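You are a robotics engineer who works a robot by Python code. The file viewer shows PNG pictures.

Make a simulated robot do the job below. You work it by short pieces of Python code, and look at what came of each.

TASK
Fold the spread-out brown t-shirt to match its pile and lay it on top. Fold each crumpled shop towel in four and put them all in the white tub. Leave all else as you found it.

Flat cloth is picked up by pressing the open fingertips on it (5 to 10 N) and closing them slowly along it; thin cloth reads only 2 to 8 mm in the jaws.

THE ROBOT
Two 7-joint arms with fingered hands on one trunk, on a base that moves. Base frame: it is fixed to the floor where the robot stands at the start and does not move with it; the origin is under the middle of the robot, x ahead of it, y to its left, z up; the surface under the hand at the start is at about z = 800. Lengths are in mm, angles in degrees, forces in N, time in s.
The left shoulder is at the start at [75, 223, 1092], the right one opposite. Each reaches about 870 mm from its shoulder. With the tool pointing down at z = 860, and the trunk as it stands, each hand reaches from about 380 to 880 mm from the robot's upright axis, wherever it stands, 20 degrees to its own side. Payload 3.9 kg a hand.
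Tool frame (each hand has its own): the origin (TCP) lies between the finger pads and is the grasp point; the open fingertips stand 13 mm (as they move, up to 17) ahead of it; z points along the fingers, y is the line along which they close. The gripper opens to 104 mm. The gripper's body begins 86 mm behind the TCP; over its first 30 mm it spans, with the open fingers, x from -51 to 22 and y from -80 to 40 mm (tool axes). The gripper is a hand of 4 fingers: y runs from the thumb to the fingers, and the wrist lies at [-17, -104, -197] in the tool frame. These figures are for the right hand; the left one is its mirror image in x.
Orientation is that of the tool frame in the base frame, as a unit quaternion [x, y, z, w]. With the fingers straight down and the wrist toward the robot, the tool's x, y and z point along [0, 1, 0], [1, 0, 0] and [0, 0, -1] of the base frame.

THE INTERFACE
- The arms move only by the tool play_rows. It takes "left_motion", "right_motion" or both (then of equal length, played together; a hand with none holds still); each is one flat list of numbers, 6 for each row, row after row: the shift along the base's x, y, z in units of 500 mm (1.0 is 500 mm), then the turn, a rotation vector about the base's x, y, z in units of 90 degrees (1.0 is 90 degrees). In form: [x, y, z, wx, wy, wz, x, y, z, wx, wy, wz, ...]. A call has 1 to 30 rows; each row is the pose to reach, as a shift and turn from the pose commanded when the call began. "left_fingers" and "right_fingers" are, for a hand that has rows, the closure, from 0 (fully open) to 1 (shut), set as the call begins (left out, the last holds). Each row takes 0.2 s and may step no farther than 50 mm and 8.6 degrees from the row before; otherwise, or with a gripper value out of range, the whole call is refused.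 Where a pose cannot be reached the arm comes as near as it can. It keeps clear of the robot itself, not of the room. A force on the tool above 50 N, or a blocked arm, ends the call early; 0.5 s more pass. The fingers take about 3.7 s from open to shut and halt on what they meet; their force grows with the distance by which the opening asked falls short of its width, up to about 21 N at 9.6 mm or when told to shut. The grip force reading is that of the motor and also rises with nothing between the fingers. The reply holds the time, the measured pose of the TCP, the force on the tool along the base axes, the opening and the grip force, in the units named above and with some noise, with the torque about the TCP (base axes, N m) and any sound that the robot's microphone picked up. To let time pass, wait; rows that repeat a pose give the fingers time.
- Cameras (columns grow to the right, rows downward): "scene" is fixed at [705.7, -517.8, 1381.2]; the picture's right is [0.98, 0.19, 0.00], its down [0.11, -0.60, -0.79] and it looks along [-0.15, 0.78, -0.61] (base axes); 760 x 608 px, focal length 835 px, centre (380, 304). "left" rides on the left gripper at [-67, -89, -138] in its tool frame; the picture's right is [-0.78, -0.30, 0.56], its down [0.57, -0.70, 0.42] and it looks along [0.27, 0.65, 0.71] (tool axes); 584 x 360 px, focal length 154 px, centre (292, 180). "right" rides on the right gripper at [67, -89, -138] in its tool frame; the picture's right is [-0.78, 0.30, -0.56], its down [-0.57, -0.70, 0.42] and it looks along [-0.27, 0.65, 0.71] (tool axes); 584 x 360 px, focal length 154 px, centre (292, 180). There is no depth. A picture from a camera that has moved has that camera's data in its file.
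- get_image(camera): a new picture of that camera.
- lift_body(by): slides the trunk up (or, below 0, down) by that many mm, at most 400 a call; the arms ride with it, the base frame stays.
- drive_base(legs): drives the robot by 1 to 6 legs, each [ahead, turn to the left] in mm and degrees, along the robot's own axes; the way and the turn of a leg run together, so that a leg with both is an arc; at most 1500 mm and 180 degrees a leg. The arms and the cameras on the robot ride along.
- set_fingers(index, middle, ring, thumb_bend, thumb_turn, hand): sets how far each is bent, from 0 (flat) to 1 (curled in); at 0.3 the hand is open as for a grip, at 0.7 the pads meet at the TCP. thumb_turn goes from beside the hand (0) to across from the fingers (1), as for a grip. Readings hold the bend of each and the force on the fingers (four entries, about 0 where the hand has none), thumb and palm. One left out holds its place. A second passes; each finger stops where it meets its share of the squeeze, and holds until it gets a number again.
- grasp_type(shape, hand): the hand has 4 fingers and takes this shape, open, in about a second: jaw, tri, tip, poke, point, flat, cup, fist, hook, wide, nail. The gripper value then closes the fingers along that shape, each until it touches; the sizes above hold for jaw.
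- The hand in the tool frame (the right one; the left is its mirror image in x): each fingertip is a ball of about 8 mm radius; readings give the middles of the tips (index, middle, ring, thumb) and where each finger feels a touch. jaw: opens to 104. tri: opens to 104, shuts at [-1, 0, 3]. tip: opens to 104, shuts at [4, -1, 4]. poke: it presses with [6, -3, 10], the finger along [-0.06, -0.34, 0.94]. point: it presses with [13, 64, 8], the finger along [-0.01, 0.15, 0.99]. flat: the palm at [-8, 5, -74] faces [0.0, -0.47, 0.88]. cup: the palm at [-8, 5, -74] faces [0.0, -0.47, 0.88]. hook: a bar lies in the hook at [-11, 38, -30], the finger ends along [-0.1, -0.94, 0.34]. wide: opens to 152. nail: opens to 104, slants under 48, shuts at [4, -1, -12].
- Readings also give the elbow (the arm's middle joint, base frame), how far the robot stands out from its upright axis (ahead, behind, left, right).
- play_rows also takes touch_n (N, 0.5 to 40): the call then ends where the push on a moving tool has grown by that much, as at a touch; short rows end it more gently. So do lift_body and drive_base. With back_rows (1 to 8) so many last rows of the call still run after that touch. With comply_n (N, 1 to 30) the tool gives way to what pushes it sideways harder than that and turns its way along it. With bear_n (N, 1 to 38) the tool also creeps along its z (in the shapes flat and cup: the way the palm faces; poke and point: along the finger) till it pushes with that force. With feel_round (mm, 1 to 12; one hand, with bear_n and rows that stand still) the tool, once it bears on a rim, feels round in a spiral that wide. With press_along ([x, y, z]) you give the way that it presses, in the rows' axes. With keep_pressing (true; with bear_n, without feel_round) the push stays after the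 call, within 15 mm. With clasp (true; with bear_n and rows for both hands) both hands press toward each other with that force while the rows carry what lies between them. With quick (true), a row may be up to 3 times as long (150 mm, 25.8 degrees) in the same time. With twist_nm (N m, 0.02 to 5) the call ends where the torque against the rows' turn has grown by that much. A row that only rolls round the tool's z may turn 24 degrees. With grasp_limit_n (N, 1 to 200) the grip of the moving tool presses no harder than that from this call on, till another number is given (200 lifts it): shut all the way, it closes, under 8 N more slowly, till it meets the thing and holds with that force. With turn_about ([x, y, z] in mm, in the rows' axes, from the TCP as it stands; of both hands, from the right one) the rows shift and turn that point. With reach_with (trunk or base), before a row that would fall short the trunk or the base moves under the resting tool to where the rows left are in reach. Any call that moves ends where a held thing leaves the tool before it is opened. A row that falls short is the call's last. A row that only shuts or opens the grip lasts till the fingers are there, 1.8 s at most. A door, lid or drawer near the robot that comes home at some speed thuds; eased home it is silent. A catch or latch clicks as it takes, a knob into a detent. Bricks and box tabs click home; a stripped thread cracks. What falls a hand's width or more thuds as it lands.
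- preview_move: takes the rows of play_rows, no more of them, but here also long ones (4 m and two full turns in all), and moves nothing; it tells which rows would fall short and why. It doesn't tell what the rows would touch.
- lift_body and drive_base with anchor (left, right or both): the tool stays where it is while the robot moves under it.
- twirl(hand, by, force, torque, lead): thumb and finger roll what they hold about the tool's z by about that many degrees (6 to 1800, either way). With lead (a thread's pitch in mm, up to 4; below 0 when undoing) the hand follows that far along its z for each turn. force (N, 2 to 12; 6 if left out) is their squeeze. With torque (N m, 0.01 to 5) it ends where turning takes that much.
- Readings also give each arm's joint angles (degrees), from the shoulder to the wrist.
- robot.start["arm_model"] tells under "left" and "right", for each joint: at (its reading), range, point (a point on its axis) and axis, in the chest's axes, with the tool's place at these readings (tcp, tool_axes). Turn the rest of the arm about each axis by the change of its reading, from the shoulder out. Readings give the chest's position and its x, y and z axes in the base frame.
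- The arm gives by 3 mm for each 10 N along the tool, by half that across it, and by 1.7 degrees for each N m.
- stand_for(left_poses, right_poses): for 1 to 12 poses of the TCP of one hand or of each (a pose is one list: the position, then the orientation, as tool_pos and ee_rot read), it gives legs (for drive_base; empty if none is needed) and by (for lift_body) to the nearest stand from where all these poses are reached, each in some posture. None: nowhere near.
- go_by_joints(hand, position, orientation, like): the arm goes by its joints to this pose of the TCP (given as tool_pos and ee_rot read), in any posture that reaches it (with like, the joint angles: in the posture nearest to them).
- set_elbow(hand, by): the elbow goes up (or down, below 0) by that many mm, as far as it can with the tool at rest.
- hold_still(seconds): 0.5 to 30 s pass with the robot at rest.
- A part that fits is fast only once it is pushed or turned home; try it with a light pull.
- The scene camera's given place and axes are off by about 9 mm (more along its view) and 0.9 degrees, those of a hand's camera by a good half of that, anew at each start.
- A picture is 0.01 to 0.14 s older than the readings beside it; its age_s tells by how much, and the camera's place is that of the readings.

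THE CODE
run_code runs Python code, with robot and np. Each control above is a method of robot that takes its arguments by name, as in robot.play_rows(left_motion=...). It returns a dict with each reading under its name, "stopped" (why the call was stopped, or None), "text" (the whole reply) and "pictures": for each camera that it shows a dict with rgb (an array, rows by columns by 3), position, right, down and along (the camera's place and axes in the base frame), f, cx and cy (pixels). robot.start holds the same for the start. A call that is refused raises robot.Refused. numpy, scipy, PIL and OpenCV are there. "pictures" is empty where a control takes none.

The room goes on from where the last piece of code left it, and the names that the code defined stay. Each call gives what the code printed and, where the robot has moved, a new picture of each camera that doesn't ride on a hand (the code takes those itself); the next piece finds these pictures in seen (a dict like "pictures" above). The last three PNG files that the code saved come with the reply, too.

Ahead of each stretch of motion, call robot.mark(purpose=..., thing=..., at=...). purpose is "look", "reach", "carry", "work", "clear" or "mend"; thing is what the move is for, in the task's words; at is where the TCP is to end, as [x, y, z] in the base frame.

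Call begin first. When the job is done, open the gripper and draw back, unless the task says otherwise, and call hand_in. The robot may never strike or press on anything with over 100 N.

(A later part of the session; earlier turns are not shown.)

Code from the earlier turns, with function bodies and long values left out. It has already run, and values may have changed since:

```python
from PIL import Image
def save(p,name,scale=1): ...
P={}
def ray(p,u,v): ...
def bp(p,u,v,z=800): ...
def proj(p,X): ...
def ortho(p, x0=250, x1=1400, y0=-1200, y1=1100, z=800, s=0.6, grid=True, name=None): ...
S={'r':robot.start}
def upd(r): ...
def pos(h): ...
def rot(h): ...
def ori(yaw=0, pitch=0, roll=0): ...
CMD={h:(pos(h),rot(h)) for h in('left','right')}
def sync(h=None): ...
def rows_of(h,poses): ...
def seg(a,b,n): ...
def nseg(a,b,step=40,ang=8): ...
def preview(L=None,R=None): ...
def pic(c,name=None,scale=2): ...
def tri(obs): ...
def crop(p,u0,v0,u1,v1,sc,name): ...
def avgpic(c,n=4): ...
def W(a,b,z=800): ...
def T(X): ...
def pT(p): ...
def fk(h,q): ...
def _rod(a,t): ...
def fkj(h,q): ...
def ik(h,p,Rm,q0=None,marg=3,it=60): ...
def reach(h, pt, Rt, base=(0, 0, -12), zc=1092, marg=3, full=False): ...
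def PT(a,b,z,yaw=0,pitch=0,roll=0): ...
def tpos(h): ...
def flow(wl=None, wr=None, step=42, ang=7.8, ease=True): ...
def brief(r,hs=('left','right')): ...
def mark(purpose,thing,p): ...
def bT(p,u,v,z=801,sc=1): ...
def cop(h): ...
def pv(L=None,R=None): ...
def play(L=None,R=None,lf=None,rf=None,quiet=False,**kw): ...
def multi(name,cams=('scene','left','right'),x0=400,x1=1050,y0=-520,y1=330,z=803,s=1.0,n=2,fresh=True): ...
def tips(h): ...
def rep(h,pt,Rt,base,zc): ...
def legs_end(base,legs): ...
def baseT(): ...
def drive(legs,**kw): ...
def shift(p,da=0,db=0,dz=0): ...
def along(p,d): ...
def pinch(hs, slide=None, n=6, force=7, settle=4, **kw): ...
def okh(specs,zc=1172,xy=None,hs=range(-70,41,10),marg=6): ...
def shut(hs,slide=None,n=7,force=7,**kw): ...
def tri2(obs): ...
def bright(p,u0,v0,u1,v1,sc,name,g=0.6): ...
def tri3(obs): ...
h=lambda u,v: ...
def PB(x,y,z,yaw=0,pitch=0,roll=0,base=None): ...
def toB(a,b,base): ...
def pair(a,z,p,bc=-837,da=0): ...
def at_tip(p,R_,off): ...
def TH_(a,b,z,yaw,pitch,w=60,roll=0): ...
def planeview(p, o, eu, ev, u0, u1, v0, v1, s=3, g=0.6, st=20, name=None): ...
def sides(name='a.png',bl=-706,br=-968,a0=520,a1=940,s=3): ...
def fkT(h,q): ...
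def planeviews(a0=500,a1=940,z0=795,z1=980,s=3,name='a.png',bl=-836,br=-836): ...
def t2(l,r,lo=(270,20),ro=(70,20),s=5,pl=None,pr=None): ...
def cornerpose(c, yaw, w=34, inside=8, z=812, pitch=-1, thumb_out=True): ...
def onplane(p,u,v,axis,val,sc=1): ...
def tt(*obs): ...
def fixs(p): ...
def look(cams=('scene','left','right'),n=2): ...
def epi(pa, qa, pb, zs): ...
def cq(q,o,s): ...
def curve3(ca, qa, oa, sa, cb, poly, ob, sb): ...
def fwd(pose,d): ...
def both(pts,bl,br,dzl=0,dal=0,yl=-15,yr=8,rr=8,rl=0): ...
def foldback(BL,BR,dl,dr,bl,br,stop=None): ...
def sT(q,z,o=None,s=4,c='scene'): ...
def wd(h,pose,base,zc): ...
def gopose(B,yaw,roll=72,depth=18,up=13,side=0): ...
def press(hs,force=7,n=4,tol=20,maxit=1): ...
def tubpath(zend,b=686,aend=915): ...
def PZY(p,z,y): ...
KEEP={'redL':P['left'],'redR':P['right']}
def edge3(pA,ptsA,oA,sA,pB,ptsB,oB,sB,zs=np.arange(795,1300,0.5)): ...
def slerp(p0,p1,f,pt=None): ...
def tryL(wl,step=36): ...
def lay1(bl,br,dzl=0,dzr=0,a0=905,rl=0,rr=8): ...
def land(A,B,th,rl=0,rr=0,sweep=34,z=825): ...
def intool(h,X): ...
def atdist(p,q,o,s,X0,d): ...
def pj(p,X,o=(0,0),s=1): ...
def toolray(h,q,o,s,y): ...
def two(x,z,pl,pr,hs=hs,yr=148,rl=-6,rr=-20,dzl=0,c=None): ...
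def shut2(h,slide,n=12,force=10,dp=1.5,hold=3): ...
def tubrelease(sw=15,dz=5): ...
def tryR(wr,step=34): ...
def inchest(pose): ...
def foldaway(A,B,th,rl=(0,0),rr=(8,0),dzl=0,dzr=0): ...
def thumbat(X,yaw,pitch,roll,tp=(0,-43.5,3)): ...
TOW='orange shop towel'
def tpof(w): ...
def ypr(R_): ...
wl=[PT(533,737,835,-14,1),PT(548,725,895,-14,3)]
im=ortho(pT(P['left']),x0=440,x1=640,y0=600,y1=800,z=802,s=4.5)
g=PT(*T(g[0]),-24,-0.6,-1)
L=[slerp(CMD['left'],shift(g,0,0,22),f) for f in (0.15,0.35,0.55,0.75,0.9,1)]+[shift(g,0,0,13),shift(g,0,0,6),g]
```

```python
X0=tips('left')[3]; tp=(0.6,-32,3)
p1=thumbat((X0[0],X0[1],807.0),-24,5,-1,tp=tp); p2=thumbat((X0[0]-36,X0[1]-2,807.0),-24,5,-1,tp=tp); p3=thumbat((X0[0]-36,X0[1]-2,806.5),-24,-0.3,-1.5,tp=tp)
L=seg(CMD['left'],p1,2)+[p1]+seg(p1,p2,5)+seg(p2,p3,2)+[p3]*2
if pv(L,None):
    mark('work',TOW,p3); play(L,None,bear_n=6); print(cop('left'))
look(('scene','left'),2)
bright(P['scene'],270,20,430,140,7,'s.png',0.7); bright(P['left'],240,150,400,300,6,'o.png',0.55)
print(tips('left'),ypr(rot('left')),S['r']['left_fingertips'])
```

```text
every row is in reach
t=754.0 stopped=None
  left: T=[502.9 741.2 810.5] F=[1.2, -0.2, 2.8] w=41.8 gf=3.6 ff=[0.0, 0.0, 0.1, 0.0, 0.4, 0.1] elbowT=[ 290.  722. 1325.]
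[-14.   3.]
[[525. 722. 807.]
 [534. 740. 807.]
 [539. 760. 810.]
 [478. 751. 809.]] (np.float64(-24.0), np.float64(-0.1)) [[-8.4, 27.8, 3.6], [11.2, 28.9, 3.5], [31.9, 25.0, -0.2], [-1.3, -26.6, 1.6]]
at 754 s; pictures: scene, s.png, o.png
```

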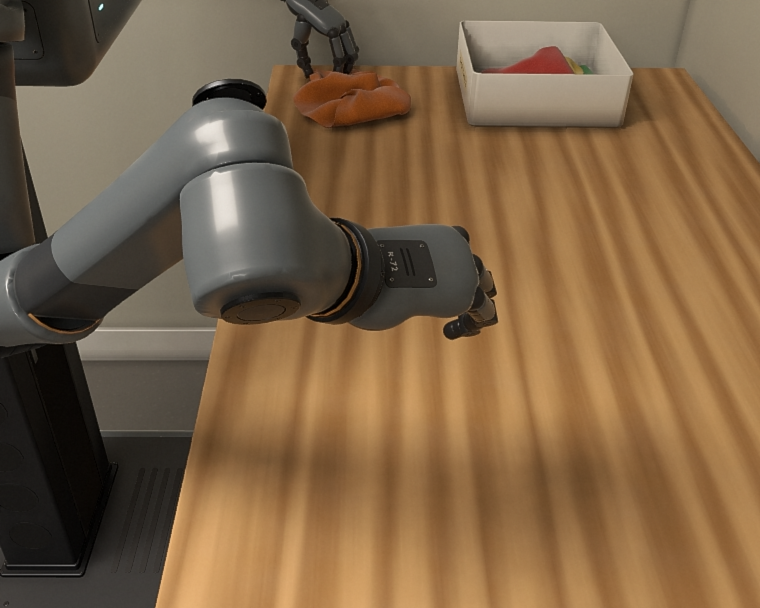

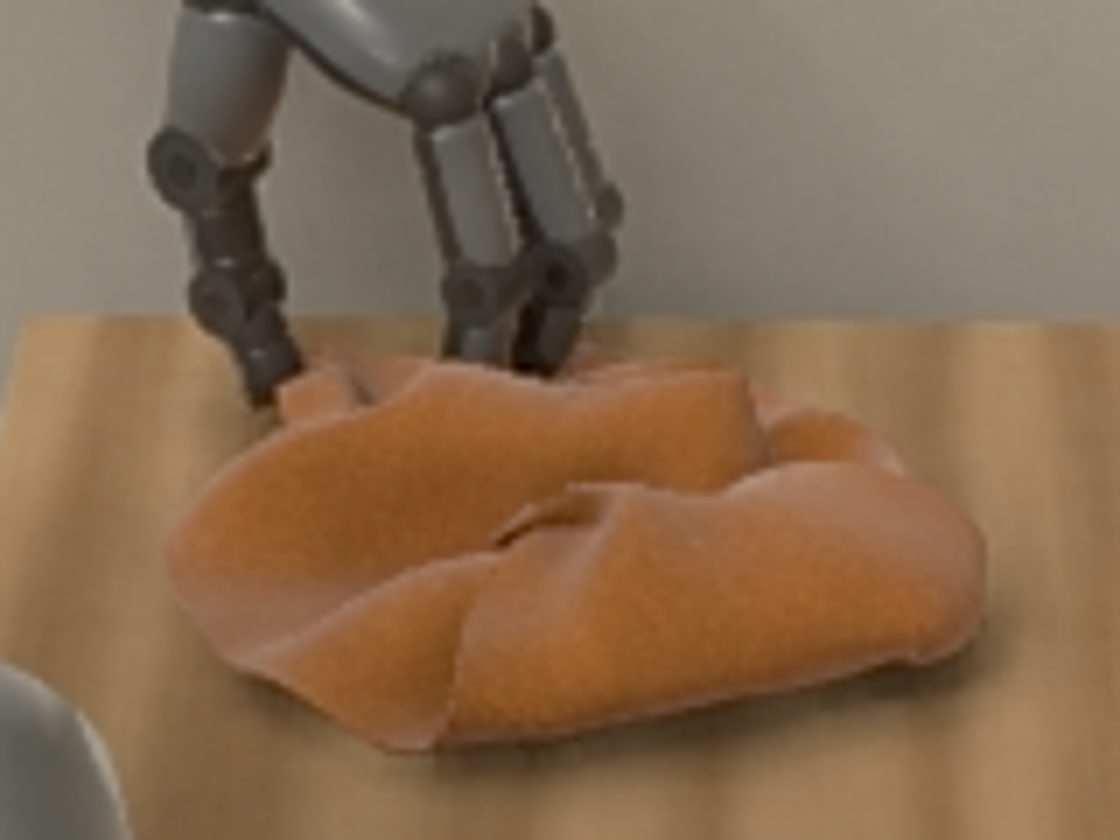

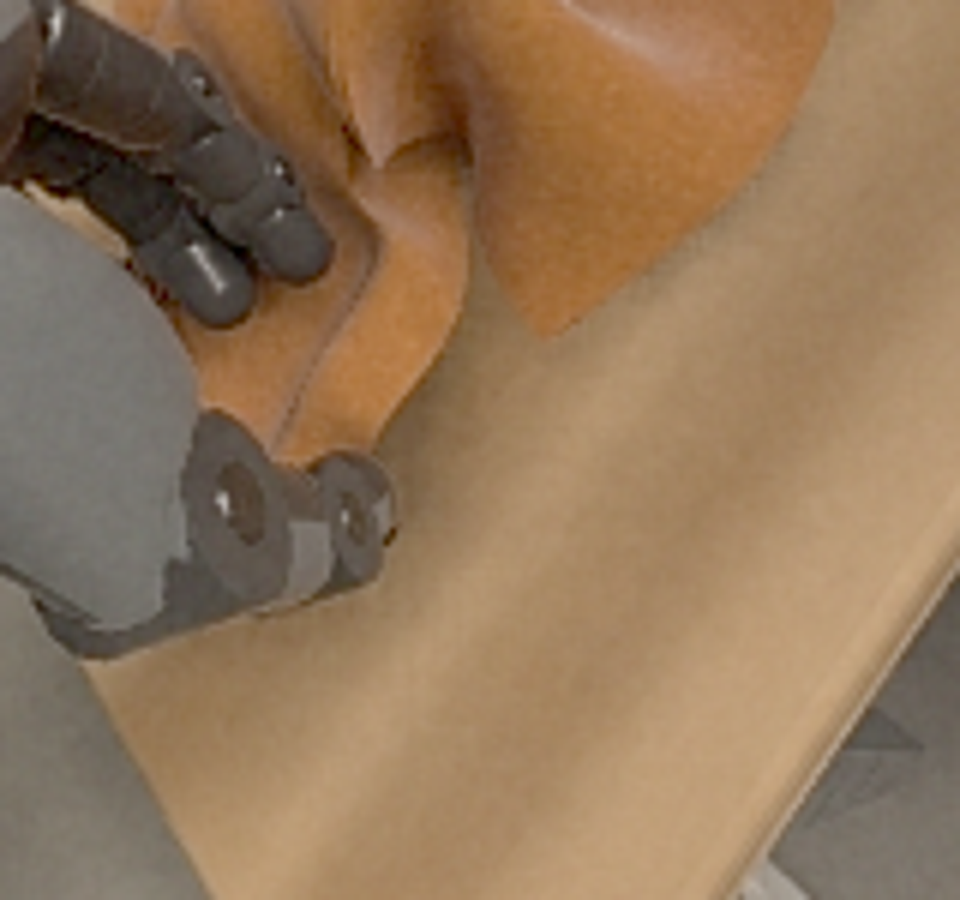

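```python
look(('scene','left','right'),4)
bright(P['scene'],295,55,355,95,16,'s.png',0.7); bright(P['left'],260,170,340,260,11,'o.png',0.55)
u,v=pj(P['right'],(500,740,815)); print(u,v); bright(P['right'],max(0,int(u)-30),int(v)-30,max(0,int(u)-30)+70,int(v)+30,14,'r.png',0.6)
edge3(P['left'],[(372,450),(400,400),(440,350),(465,300),(470,220)],(240,150),6,P['scene'],[(280,420),(280,390),(305,372),(335,362),(352,385),(358,410)],(270,20),7)
```

```text
-3.0 152.0
(372, 450) [483. 744. 807.] 0.1
(400, 400) [482. 734. 811.] 0.0
(440, 350) [480. 723. 813.] 0.1
(465, 300) [481. 714. 815.] 0.0
(470, 220) [484. 703. 823.] 0.1
at 754 s; pictures: s.png, o.png, r.png
```

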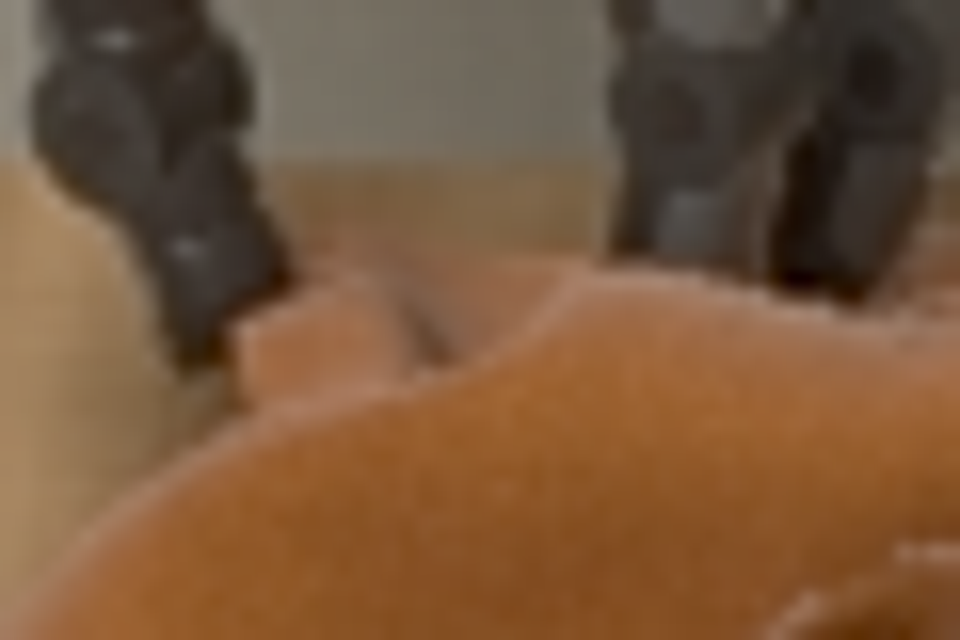

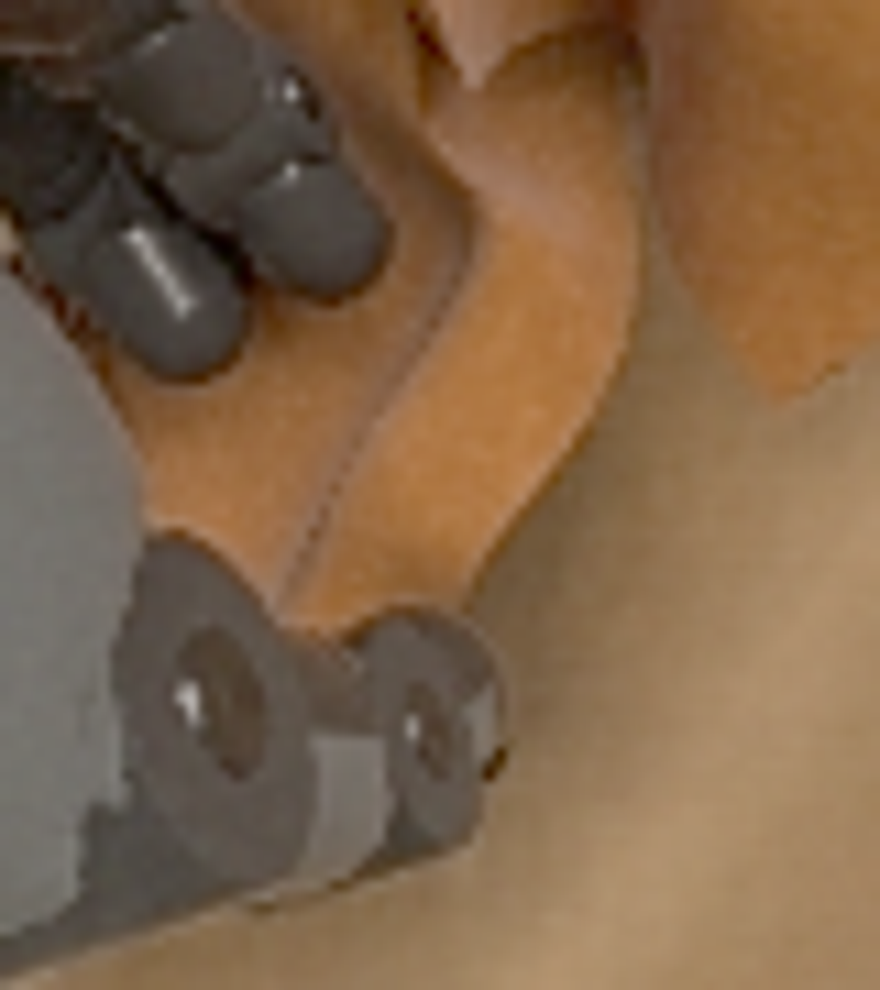

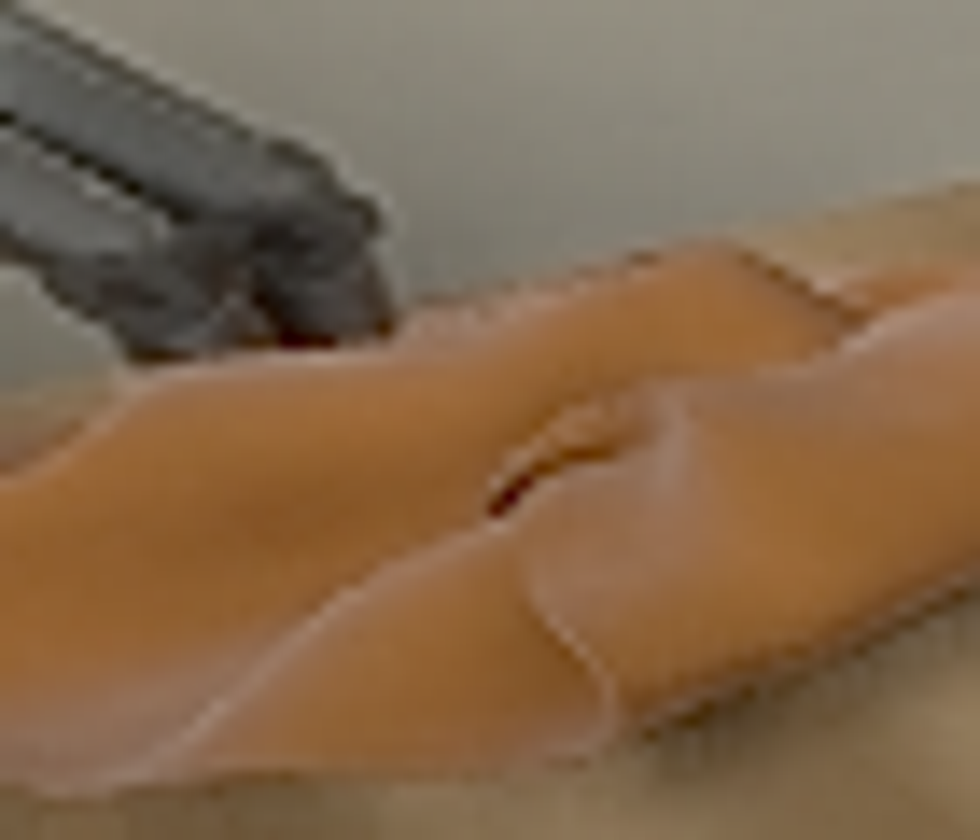

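```python
mark('reach',TOW,CMD['left'])
r=shut2('left',slide=-6,n=7,force=7,dp=0.6,hold=3)
look(('scene','left'),2)
bright(P['scene'],270,20,430,140,7,'s.png',0.7); bright(P['left'],240,150,400,300,6,'o.png',0.55)
```

```text
t=756.6 stopped=None
  left: T=[499.  743.  810.6] F=[2.0, -0.1, 9.7] w=4.2 gf=21.5 ff=[0.0, 0.1, 0.0, 0.0, 0.0, 0.0] elbowT=[ 290.  722. 1325.]
[-13.   7.] [[-8.0, 10.0, 3.9], [10.7, 6.6, 2.8], [30.3, 3.9, 0.4], [-1.1, -3.8, -0.3]]
at 757 s; pictures: scene, s.png, o.png
```

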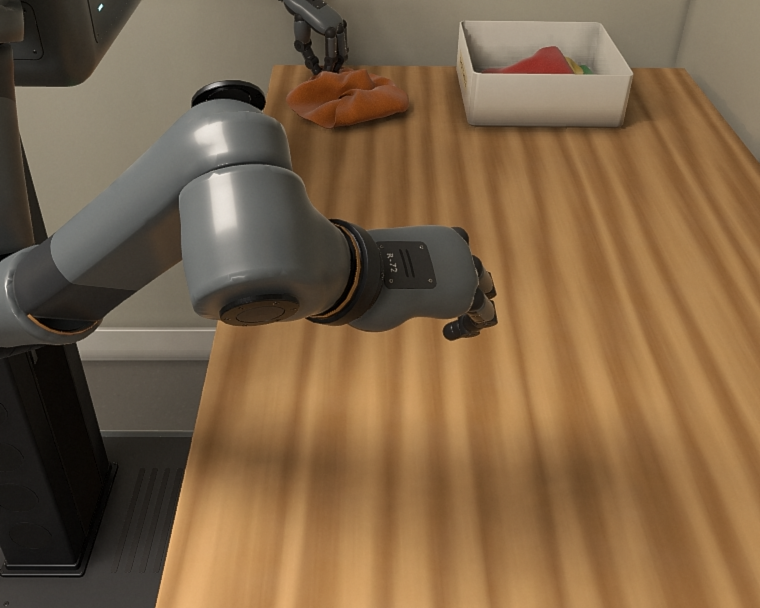

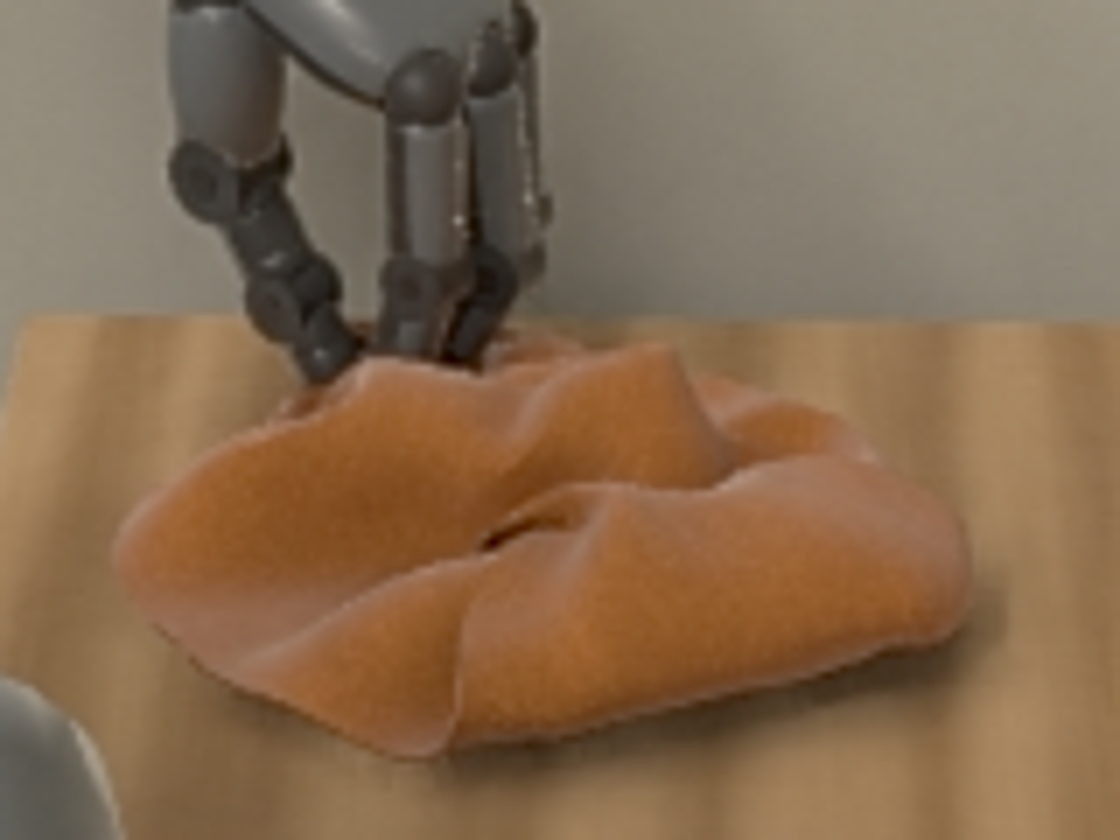

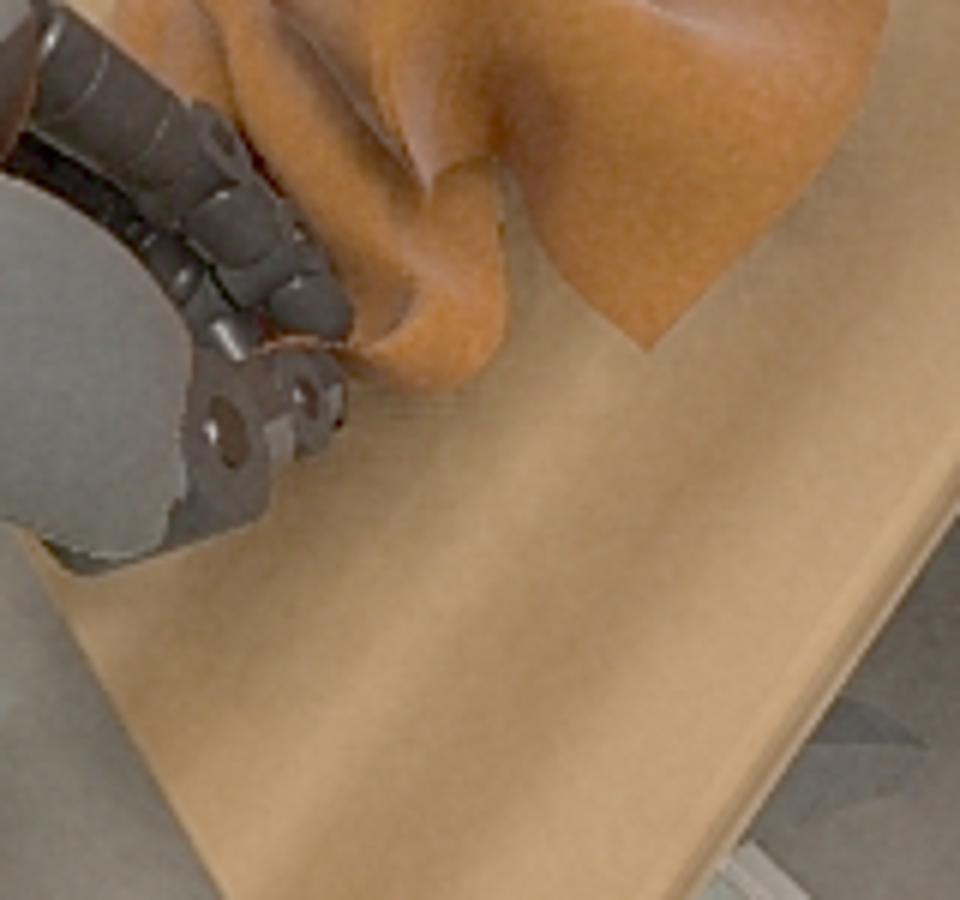

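```python
wl=[PT(501,742,825,-24,1),PT(515,735,865,-22,3)]
L,_=flow(wl,None,step=10)
if pv(L,None):
    mark('carry',TOW,L[-1]); play(L,None)
look(('scene','left'),2)
bright(P['scene'],270,0,430,140,7,'s.png',0.7); bright(P['left'],240,150,420,320,5.5,'o.png',0.55); print(S['r']['left_fingertips'])
```

```text
every row is in reach
t=758.6 stopped=None
  left: T=[513.  736.4 865.5] F=[0.1, -0.1, -0.2] w=0.0 gf=21.3 ff=[0.0, 0.0, 0.1, 0.0, 0.1, 0.0] elbowT=[ 312.  692. 1379.]
[[-7.9, 9.0, 5.1], [11.2, 6.4, 4.4], [29.1, 1.5, 0.7], [0.2, -3.4, 0.9]]
at 759 s; pictures: scene, s.png, o.png
```

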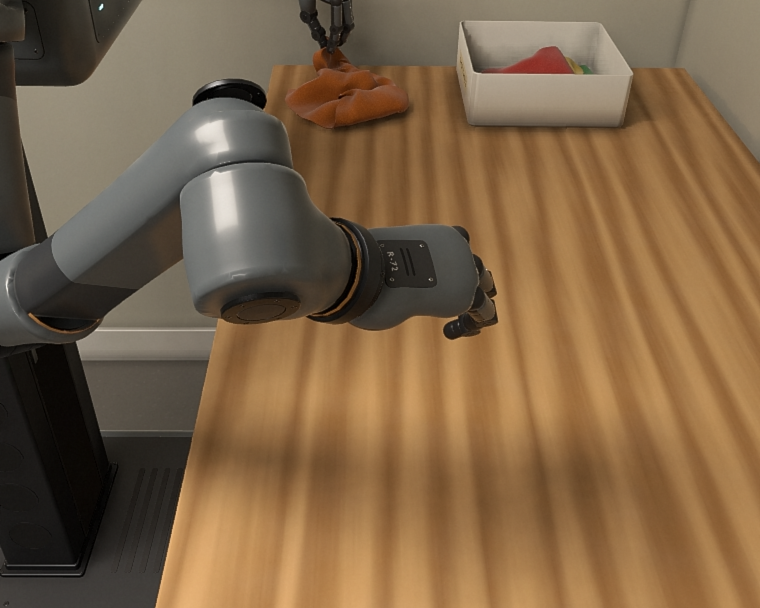

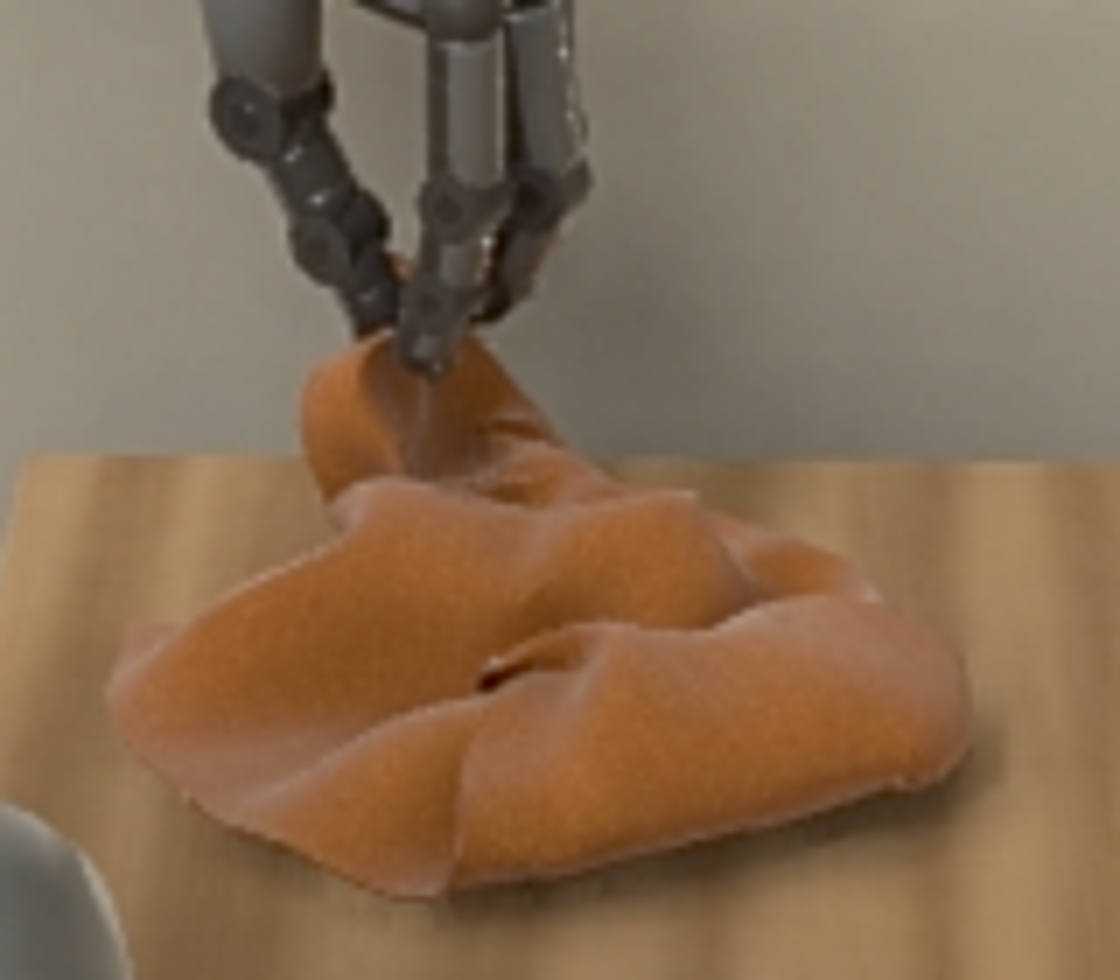

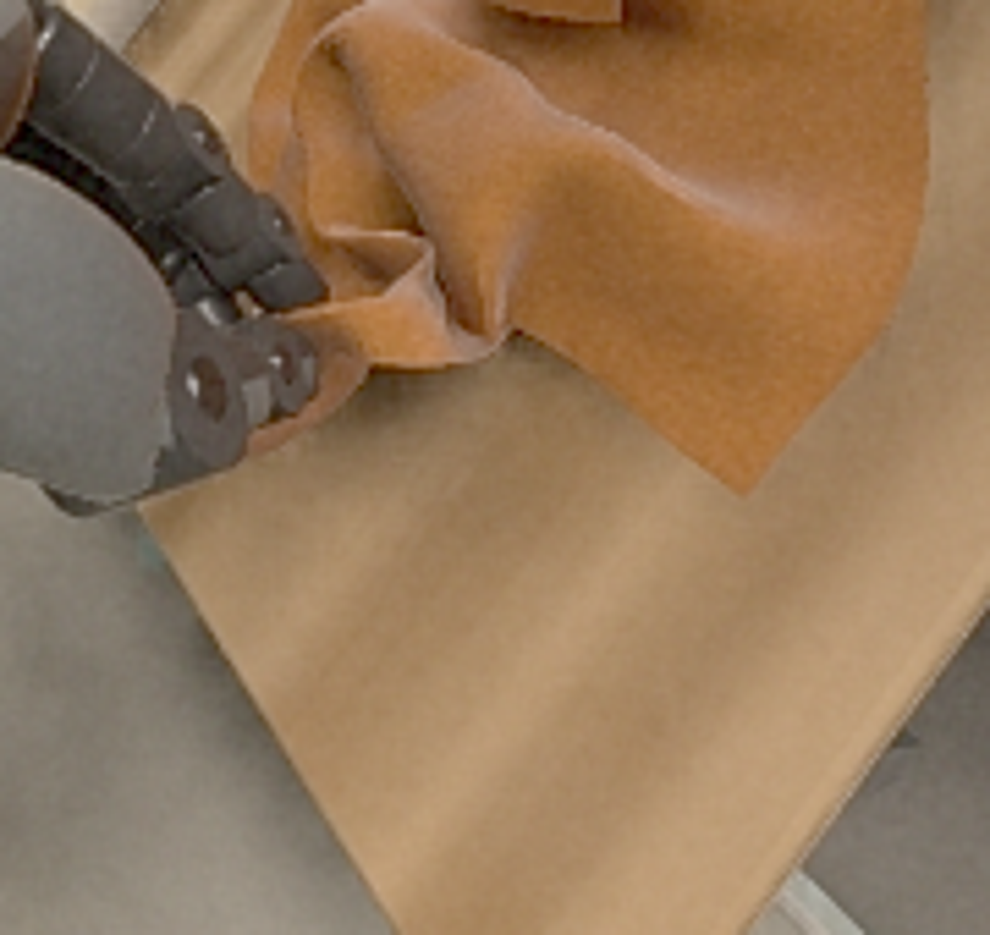

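```python
wl=[PT(560,700,980,-20,5),PT(625,640,1130,-20,6),PT(675,520,1235,-22,6),PT(750,350,1268,-24,5),PT(795,200,1268,-25,5)]
L,_=flow(wl,None,step=34); print(len(L))
if pv(L,None):
    mark('carry',TOW,L[-1]); play(L+[L[-1]]*3,None)
look(n=2)
save(P['scene'],'s.png',1.5); save(P['left'],'l.png',2); save(P['right'],'r.png',2); print(S['r']['left_joint angles'],S['r']['left_fingertips'])
```

```text
26
left hand would fall short: row 20, 21, 22, 23, 24, 25, 26 (row 20: joint 2, 7 at its end (1 is at the shoulder); short by 13.0 mm and 1.0 degrees; another posture of the arm reaches the last pose; with reach_with the robot looks for a place from which the rows are in reach)
[-22.2, 129.5, -52.0, 121.3, 73.9, 32.5, 13.5] [[-7.9, 9.0, 5.1], [11.2, 6.4, 4.4], [29.1, 1.5, 0.7], [0.2, -3.4, 0.9]]
at 759 s; pictures: scene, s.png, l.png, r.png
```

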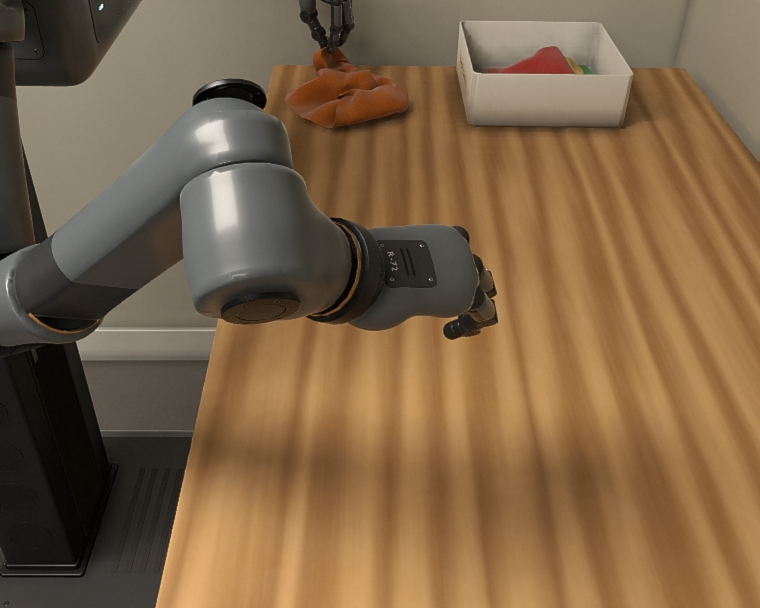

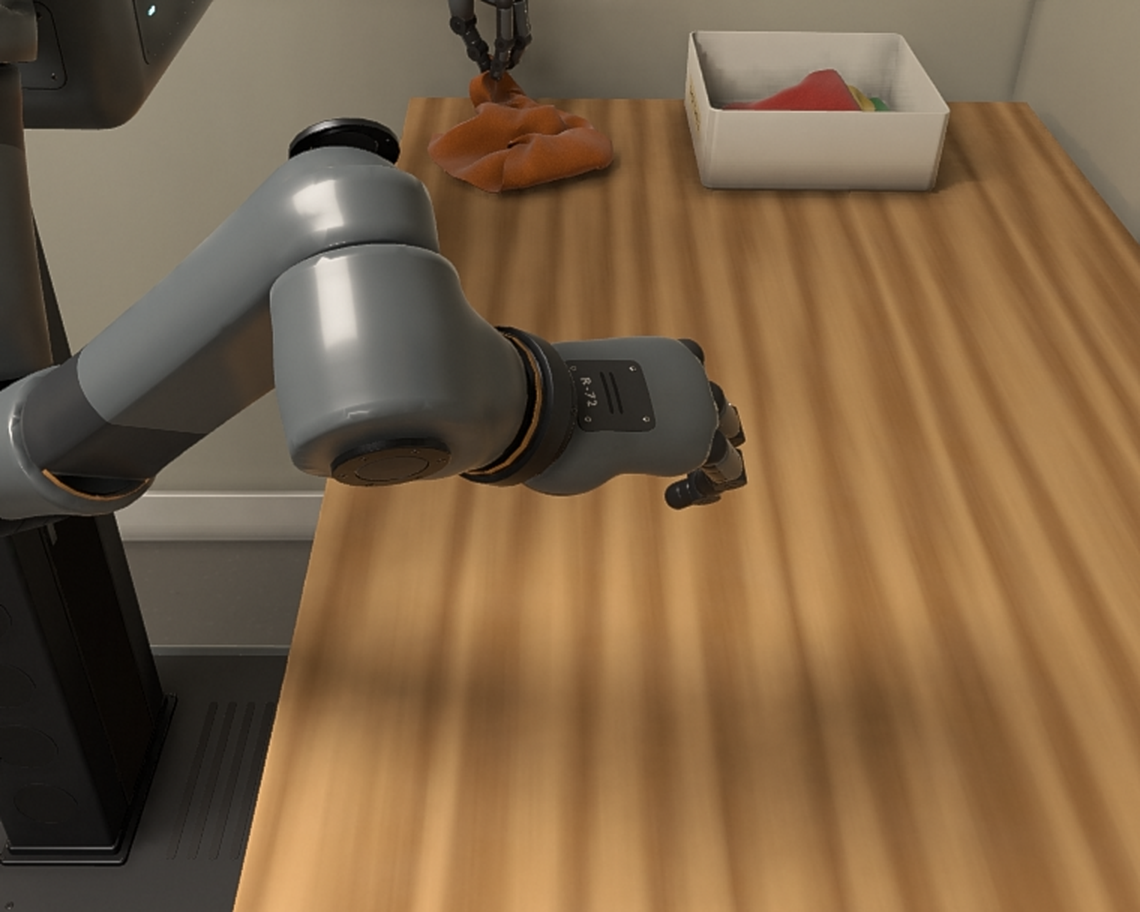

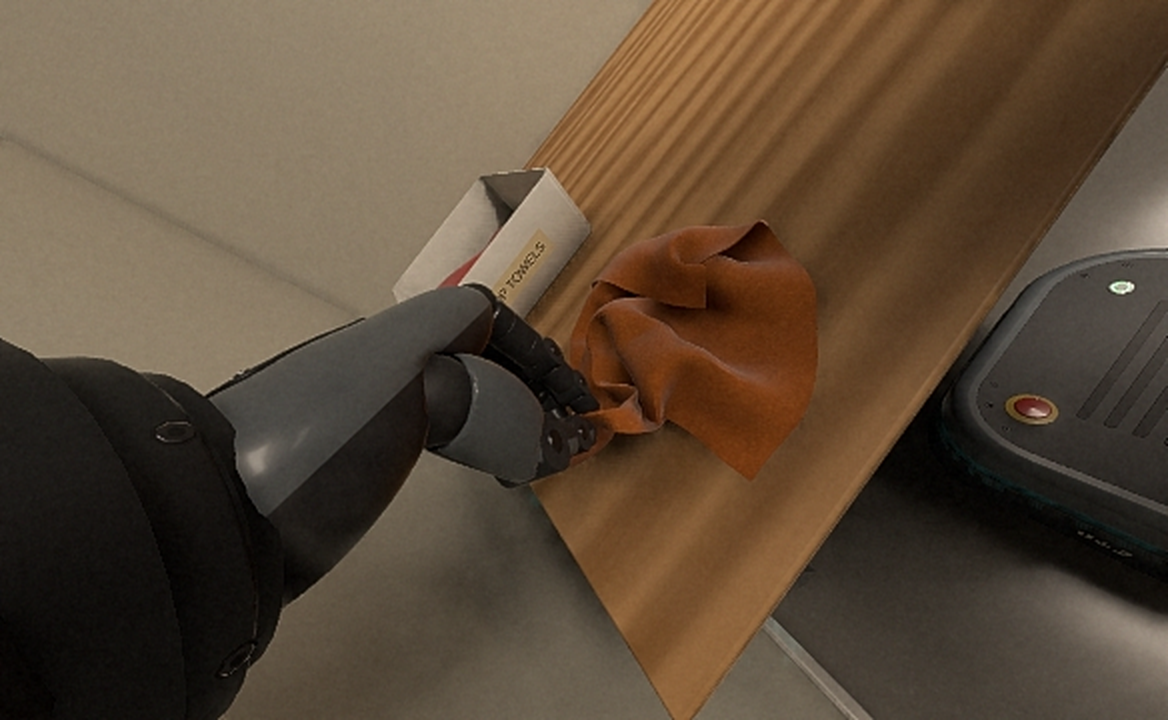

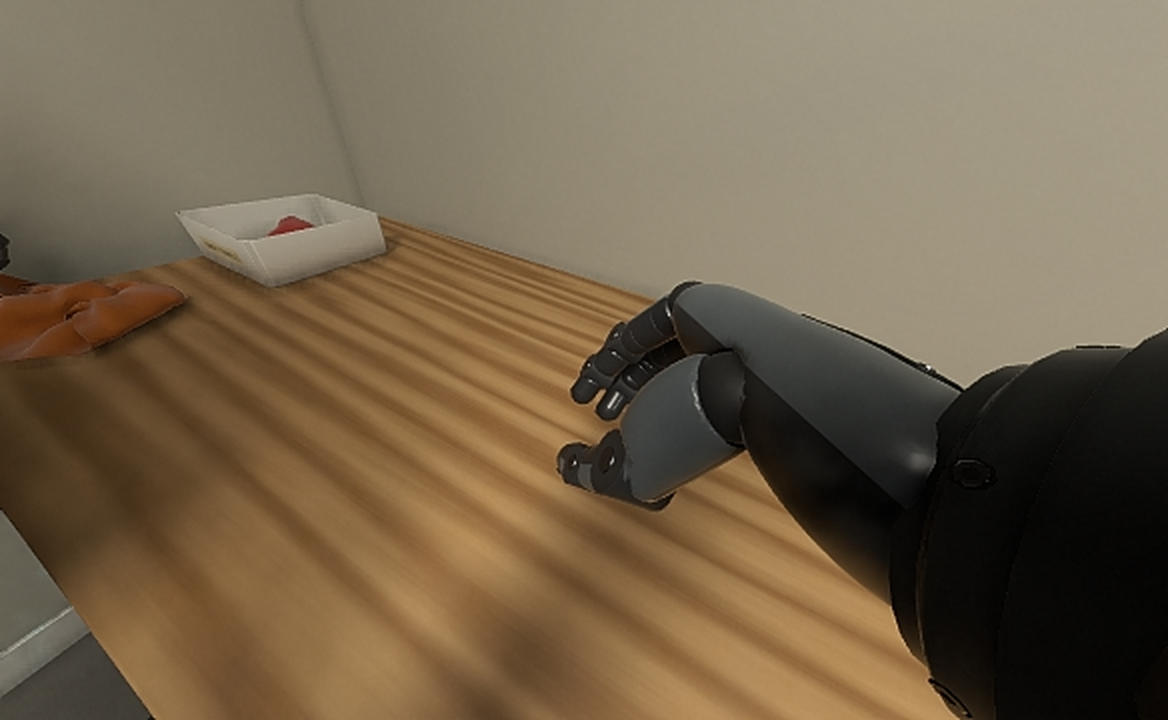

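```python
cands={
'a':[PT(590,700,930,-20,5),PT(665,620,1000,-18,8),PT(700,480,1080,-18,10),PT(760,320,1190,-22,8),PT(795,200,1268,-25,5)],
'b':[PT(590,700,930,-10,5),PT(675,640,980,0,10),PT(700,500,1040,0,14),PT(780,330,1130,-5,12),PT(805,200,1268,-10,8)],
'c':[PT(600,690,950,-10,10),PT(680,600,1060,0,18),PT(720,450,1170,0,20),PT(780,310,1240,-5,15),PT(805,200,1268,-10,8)],
}
for k,wl in cands.items(): print(k,end=' '); tryL(wl,34)
```

```text
a 24 every row is in reach
b 24 every row is in reach
c 24 left hand would fall short: row 21, 22, 23, 24 (row 21: joint 2 at its end (1 is at the shoulder); short by 17.0 mm and 1.0 degrees; another posture of the arm reaches the last pose; with reach_with the robot looks for a place from which the rows are in reach)
at 759 s; pictures: scene
```

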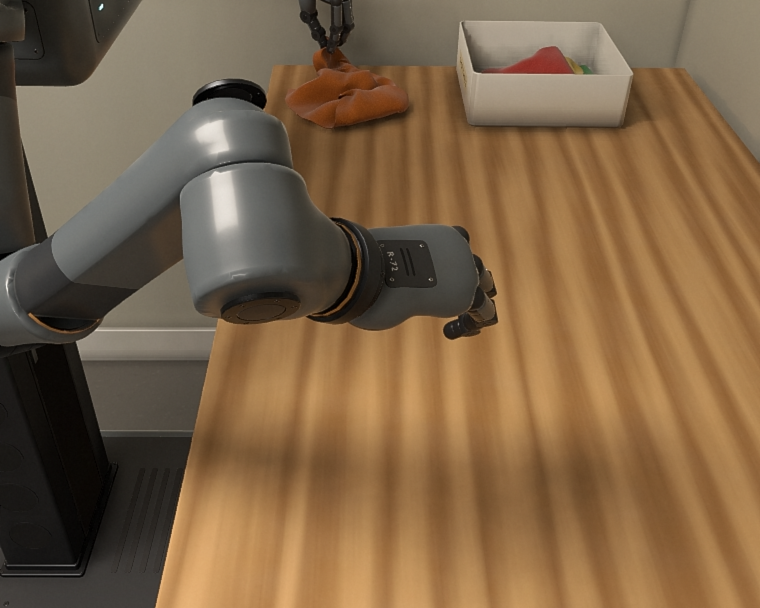

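```python
L,_=flow(cands['a'],None,step=34)
mark('carry',TOW,L[-1]); play(L+[L[-1]]*3,None)
look(n=2)
save(P['scene'],'s.png',1.5); save(P['left'],'l.png',2); save(P['right'],'r.png',2); print(S['r']['left_joint angles'],S['r']['left_fingertips'])
```

```text
t=765.5 stopped=None
  left: T=[ 795.1  199.1 1267.4] F=[0.2, 0.0, -0.3] w=0.0 gf=21.1 ff=[0.0, 0.0, 0.1, 0.0, 0.1, 0.1] elbowT=[ 558.  544. 1282.]
[87.3, 43.5, -48.2, 101.7, 67.4, -86.5, 49.1] [[-7.9, 9.0, 5.1], [11.2, 6.4, 4.4], [29.1, 1.5, 0.7], [0.1, -4.6, 0.2]]
at 766 s; pictures: scene, s.png, l.png, r.png
```

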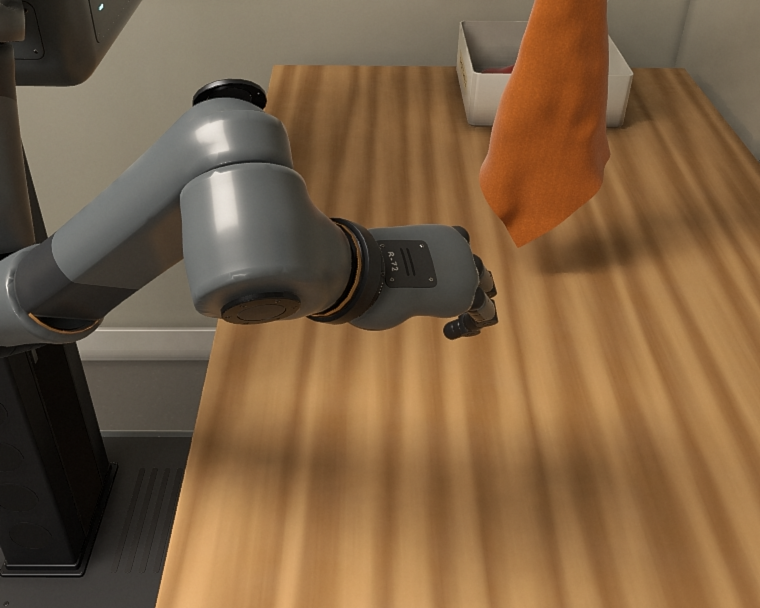

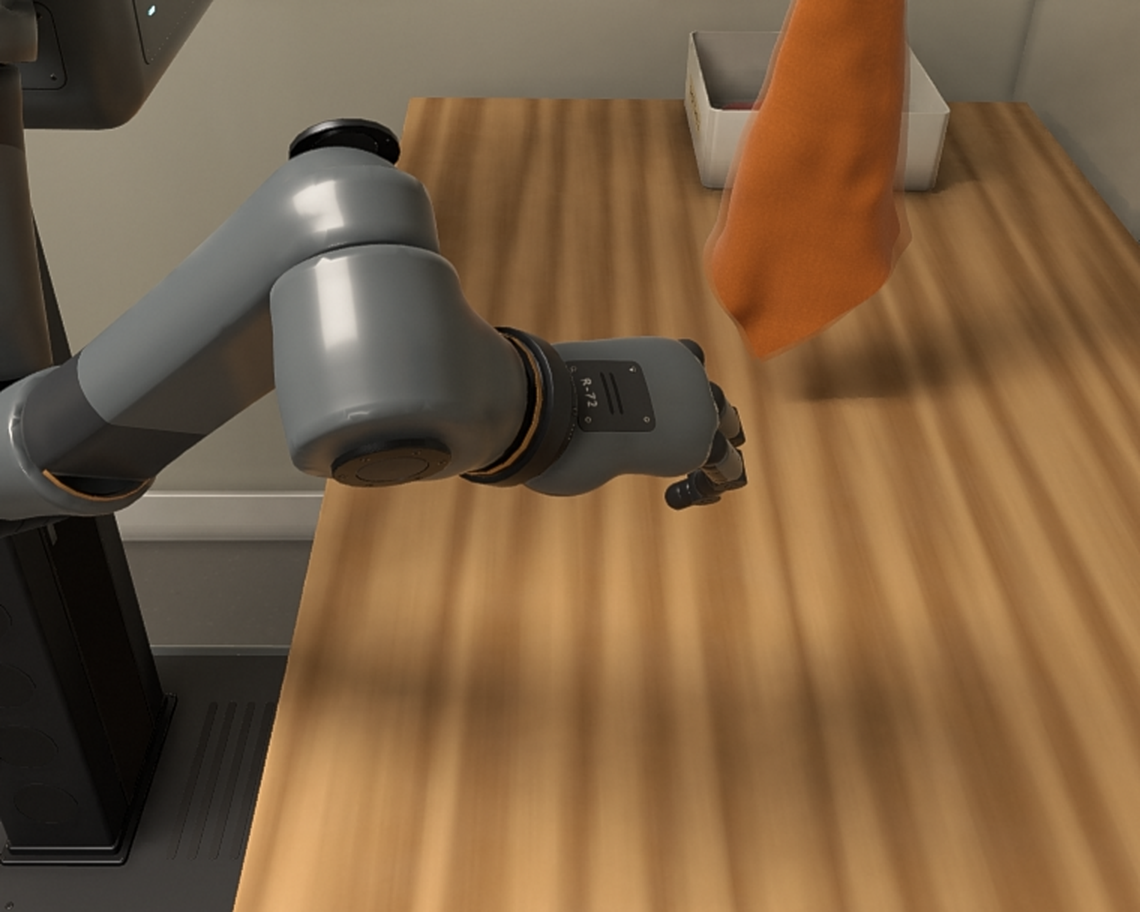

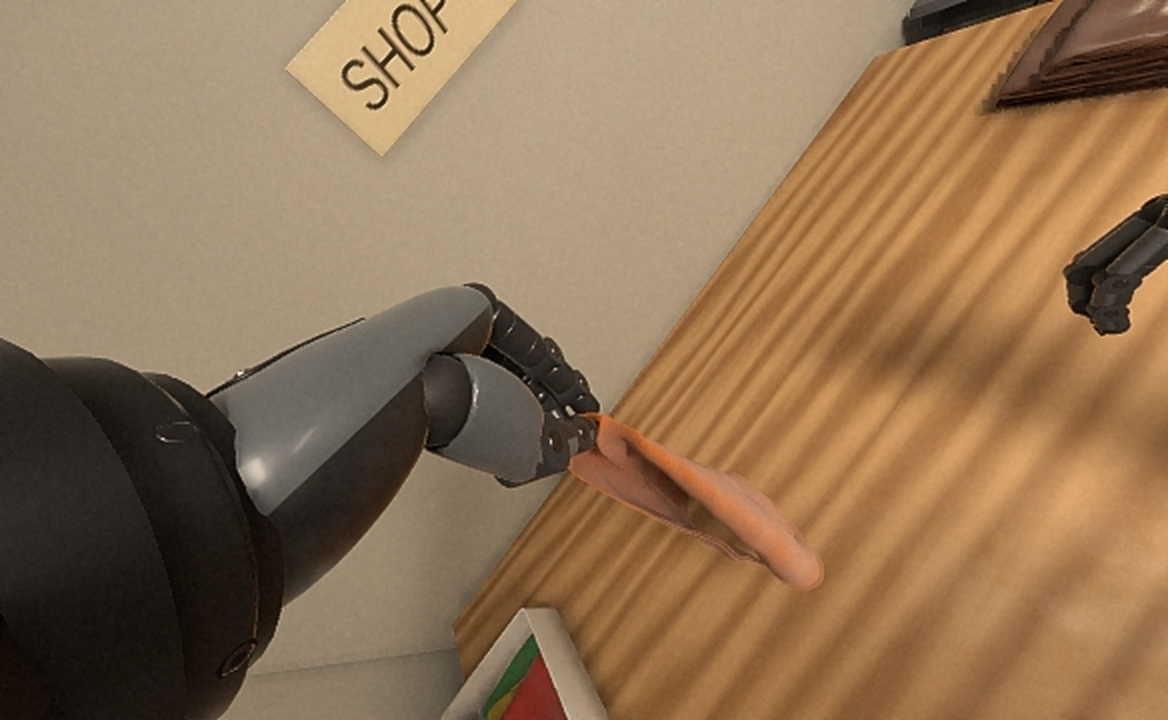

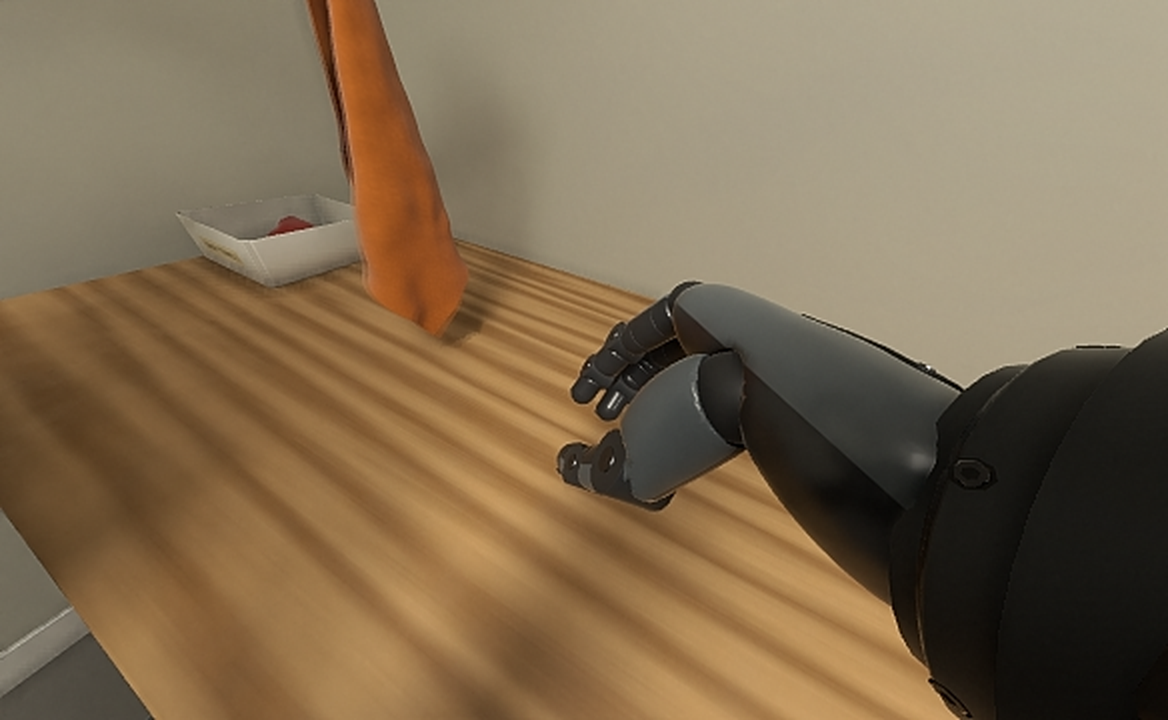

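```python
look(n=1); look(n=2)
bright(P['left'],275,190,425,305,7.5,'l.png',0.6); bright(P['right'],135,0,255,180,6,'r.png',0.6); bright(P['scene'],450,0,650,260,4,'s.png',0.7)
```

```text
at 769 s; pictures: l.png, r.png, s.png
```

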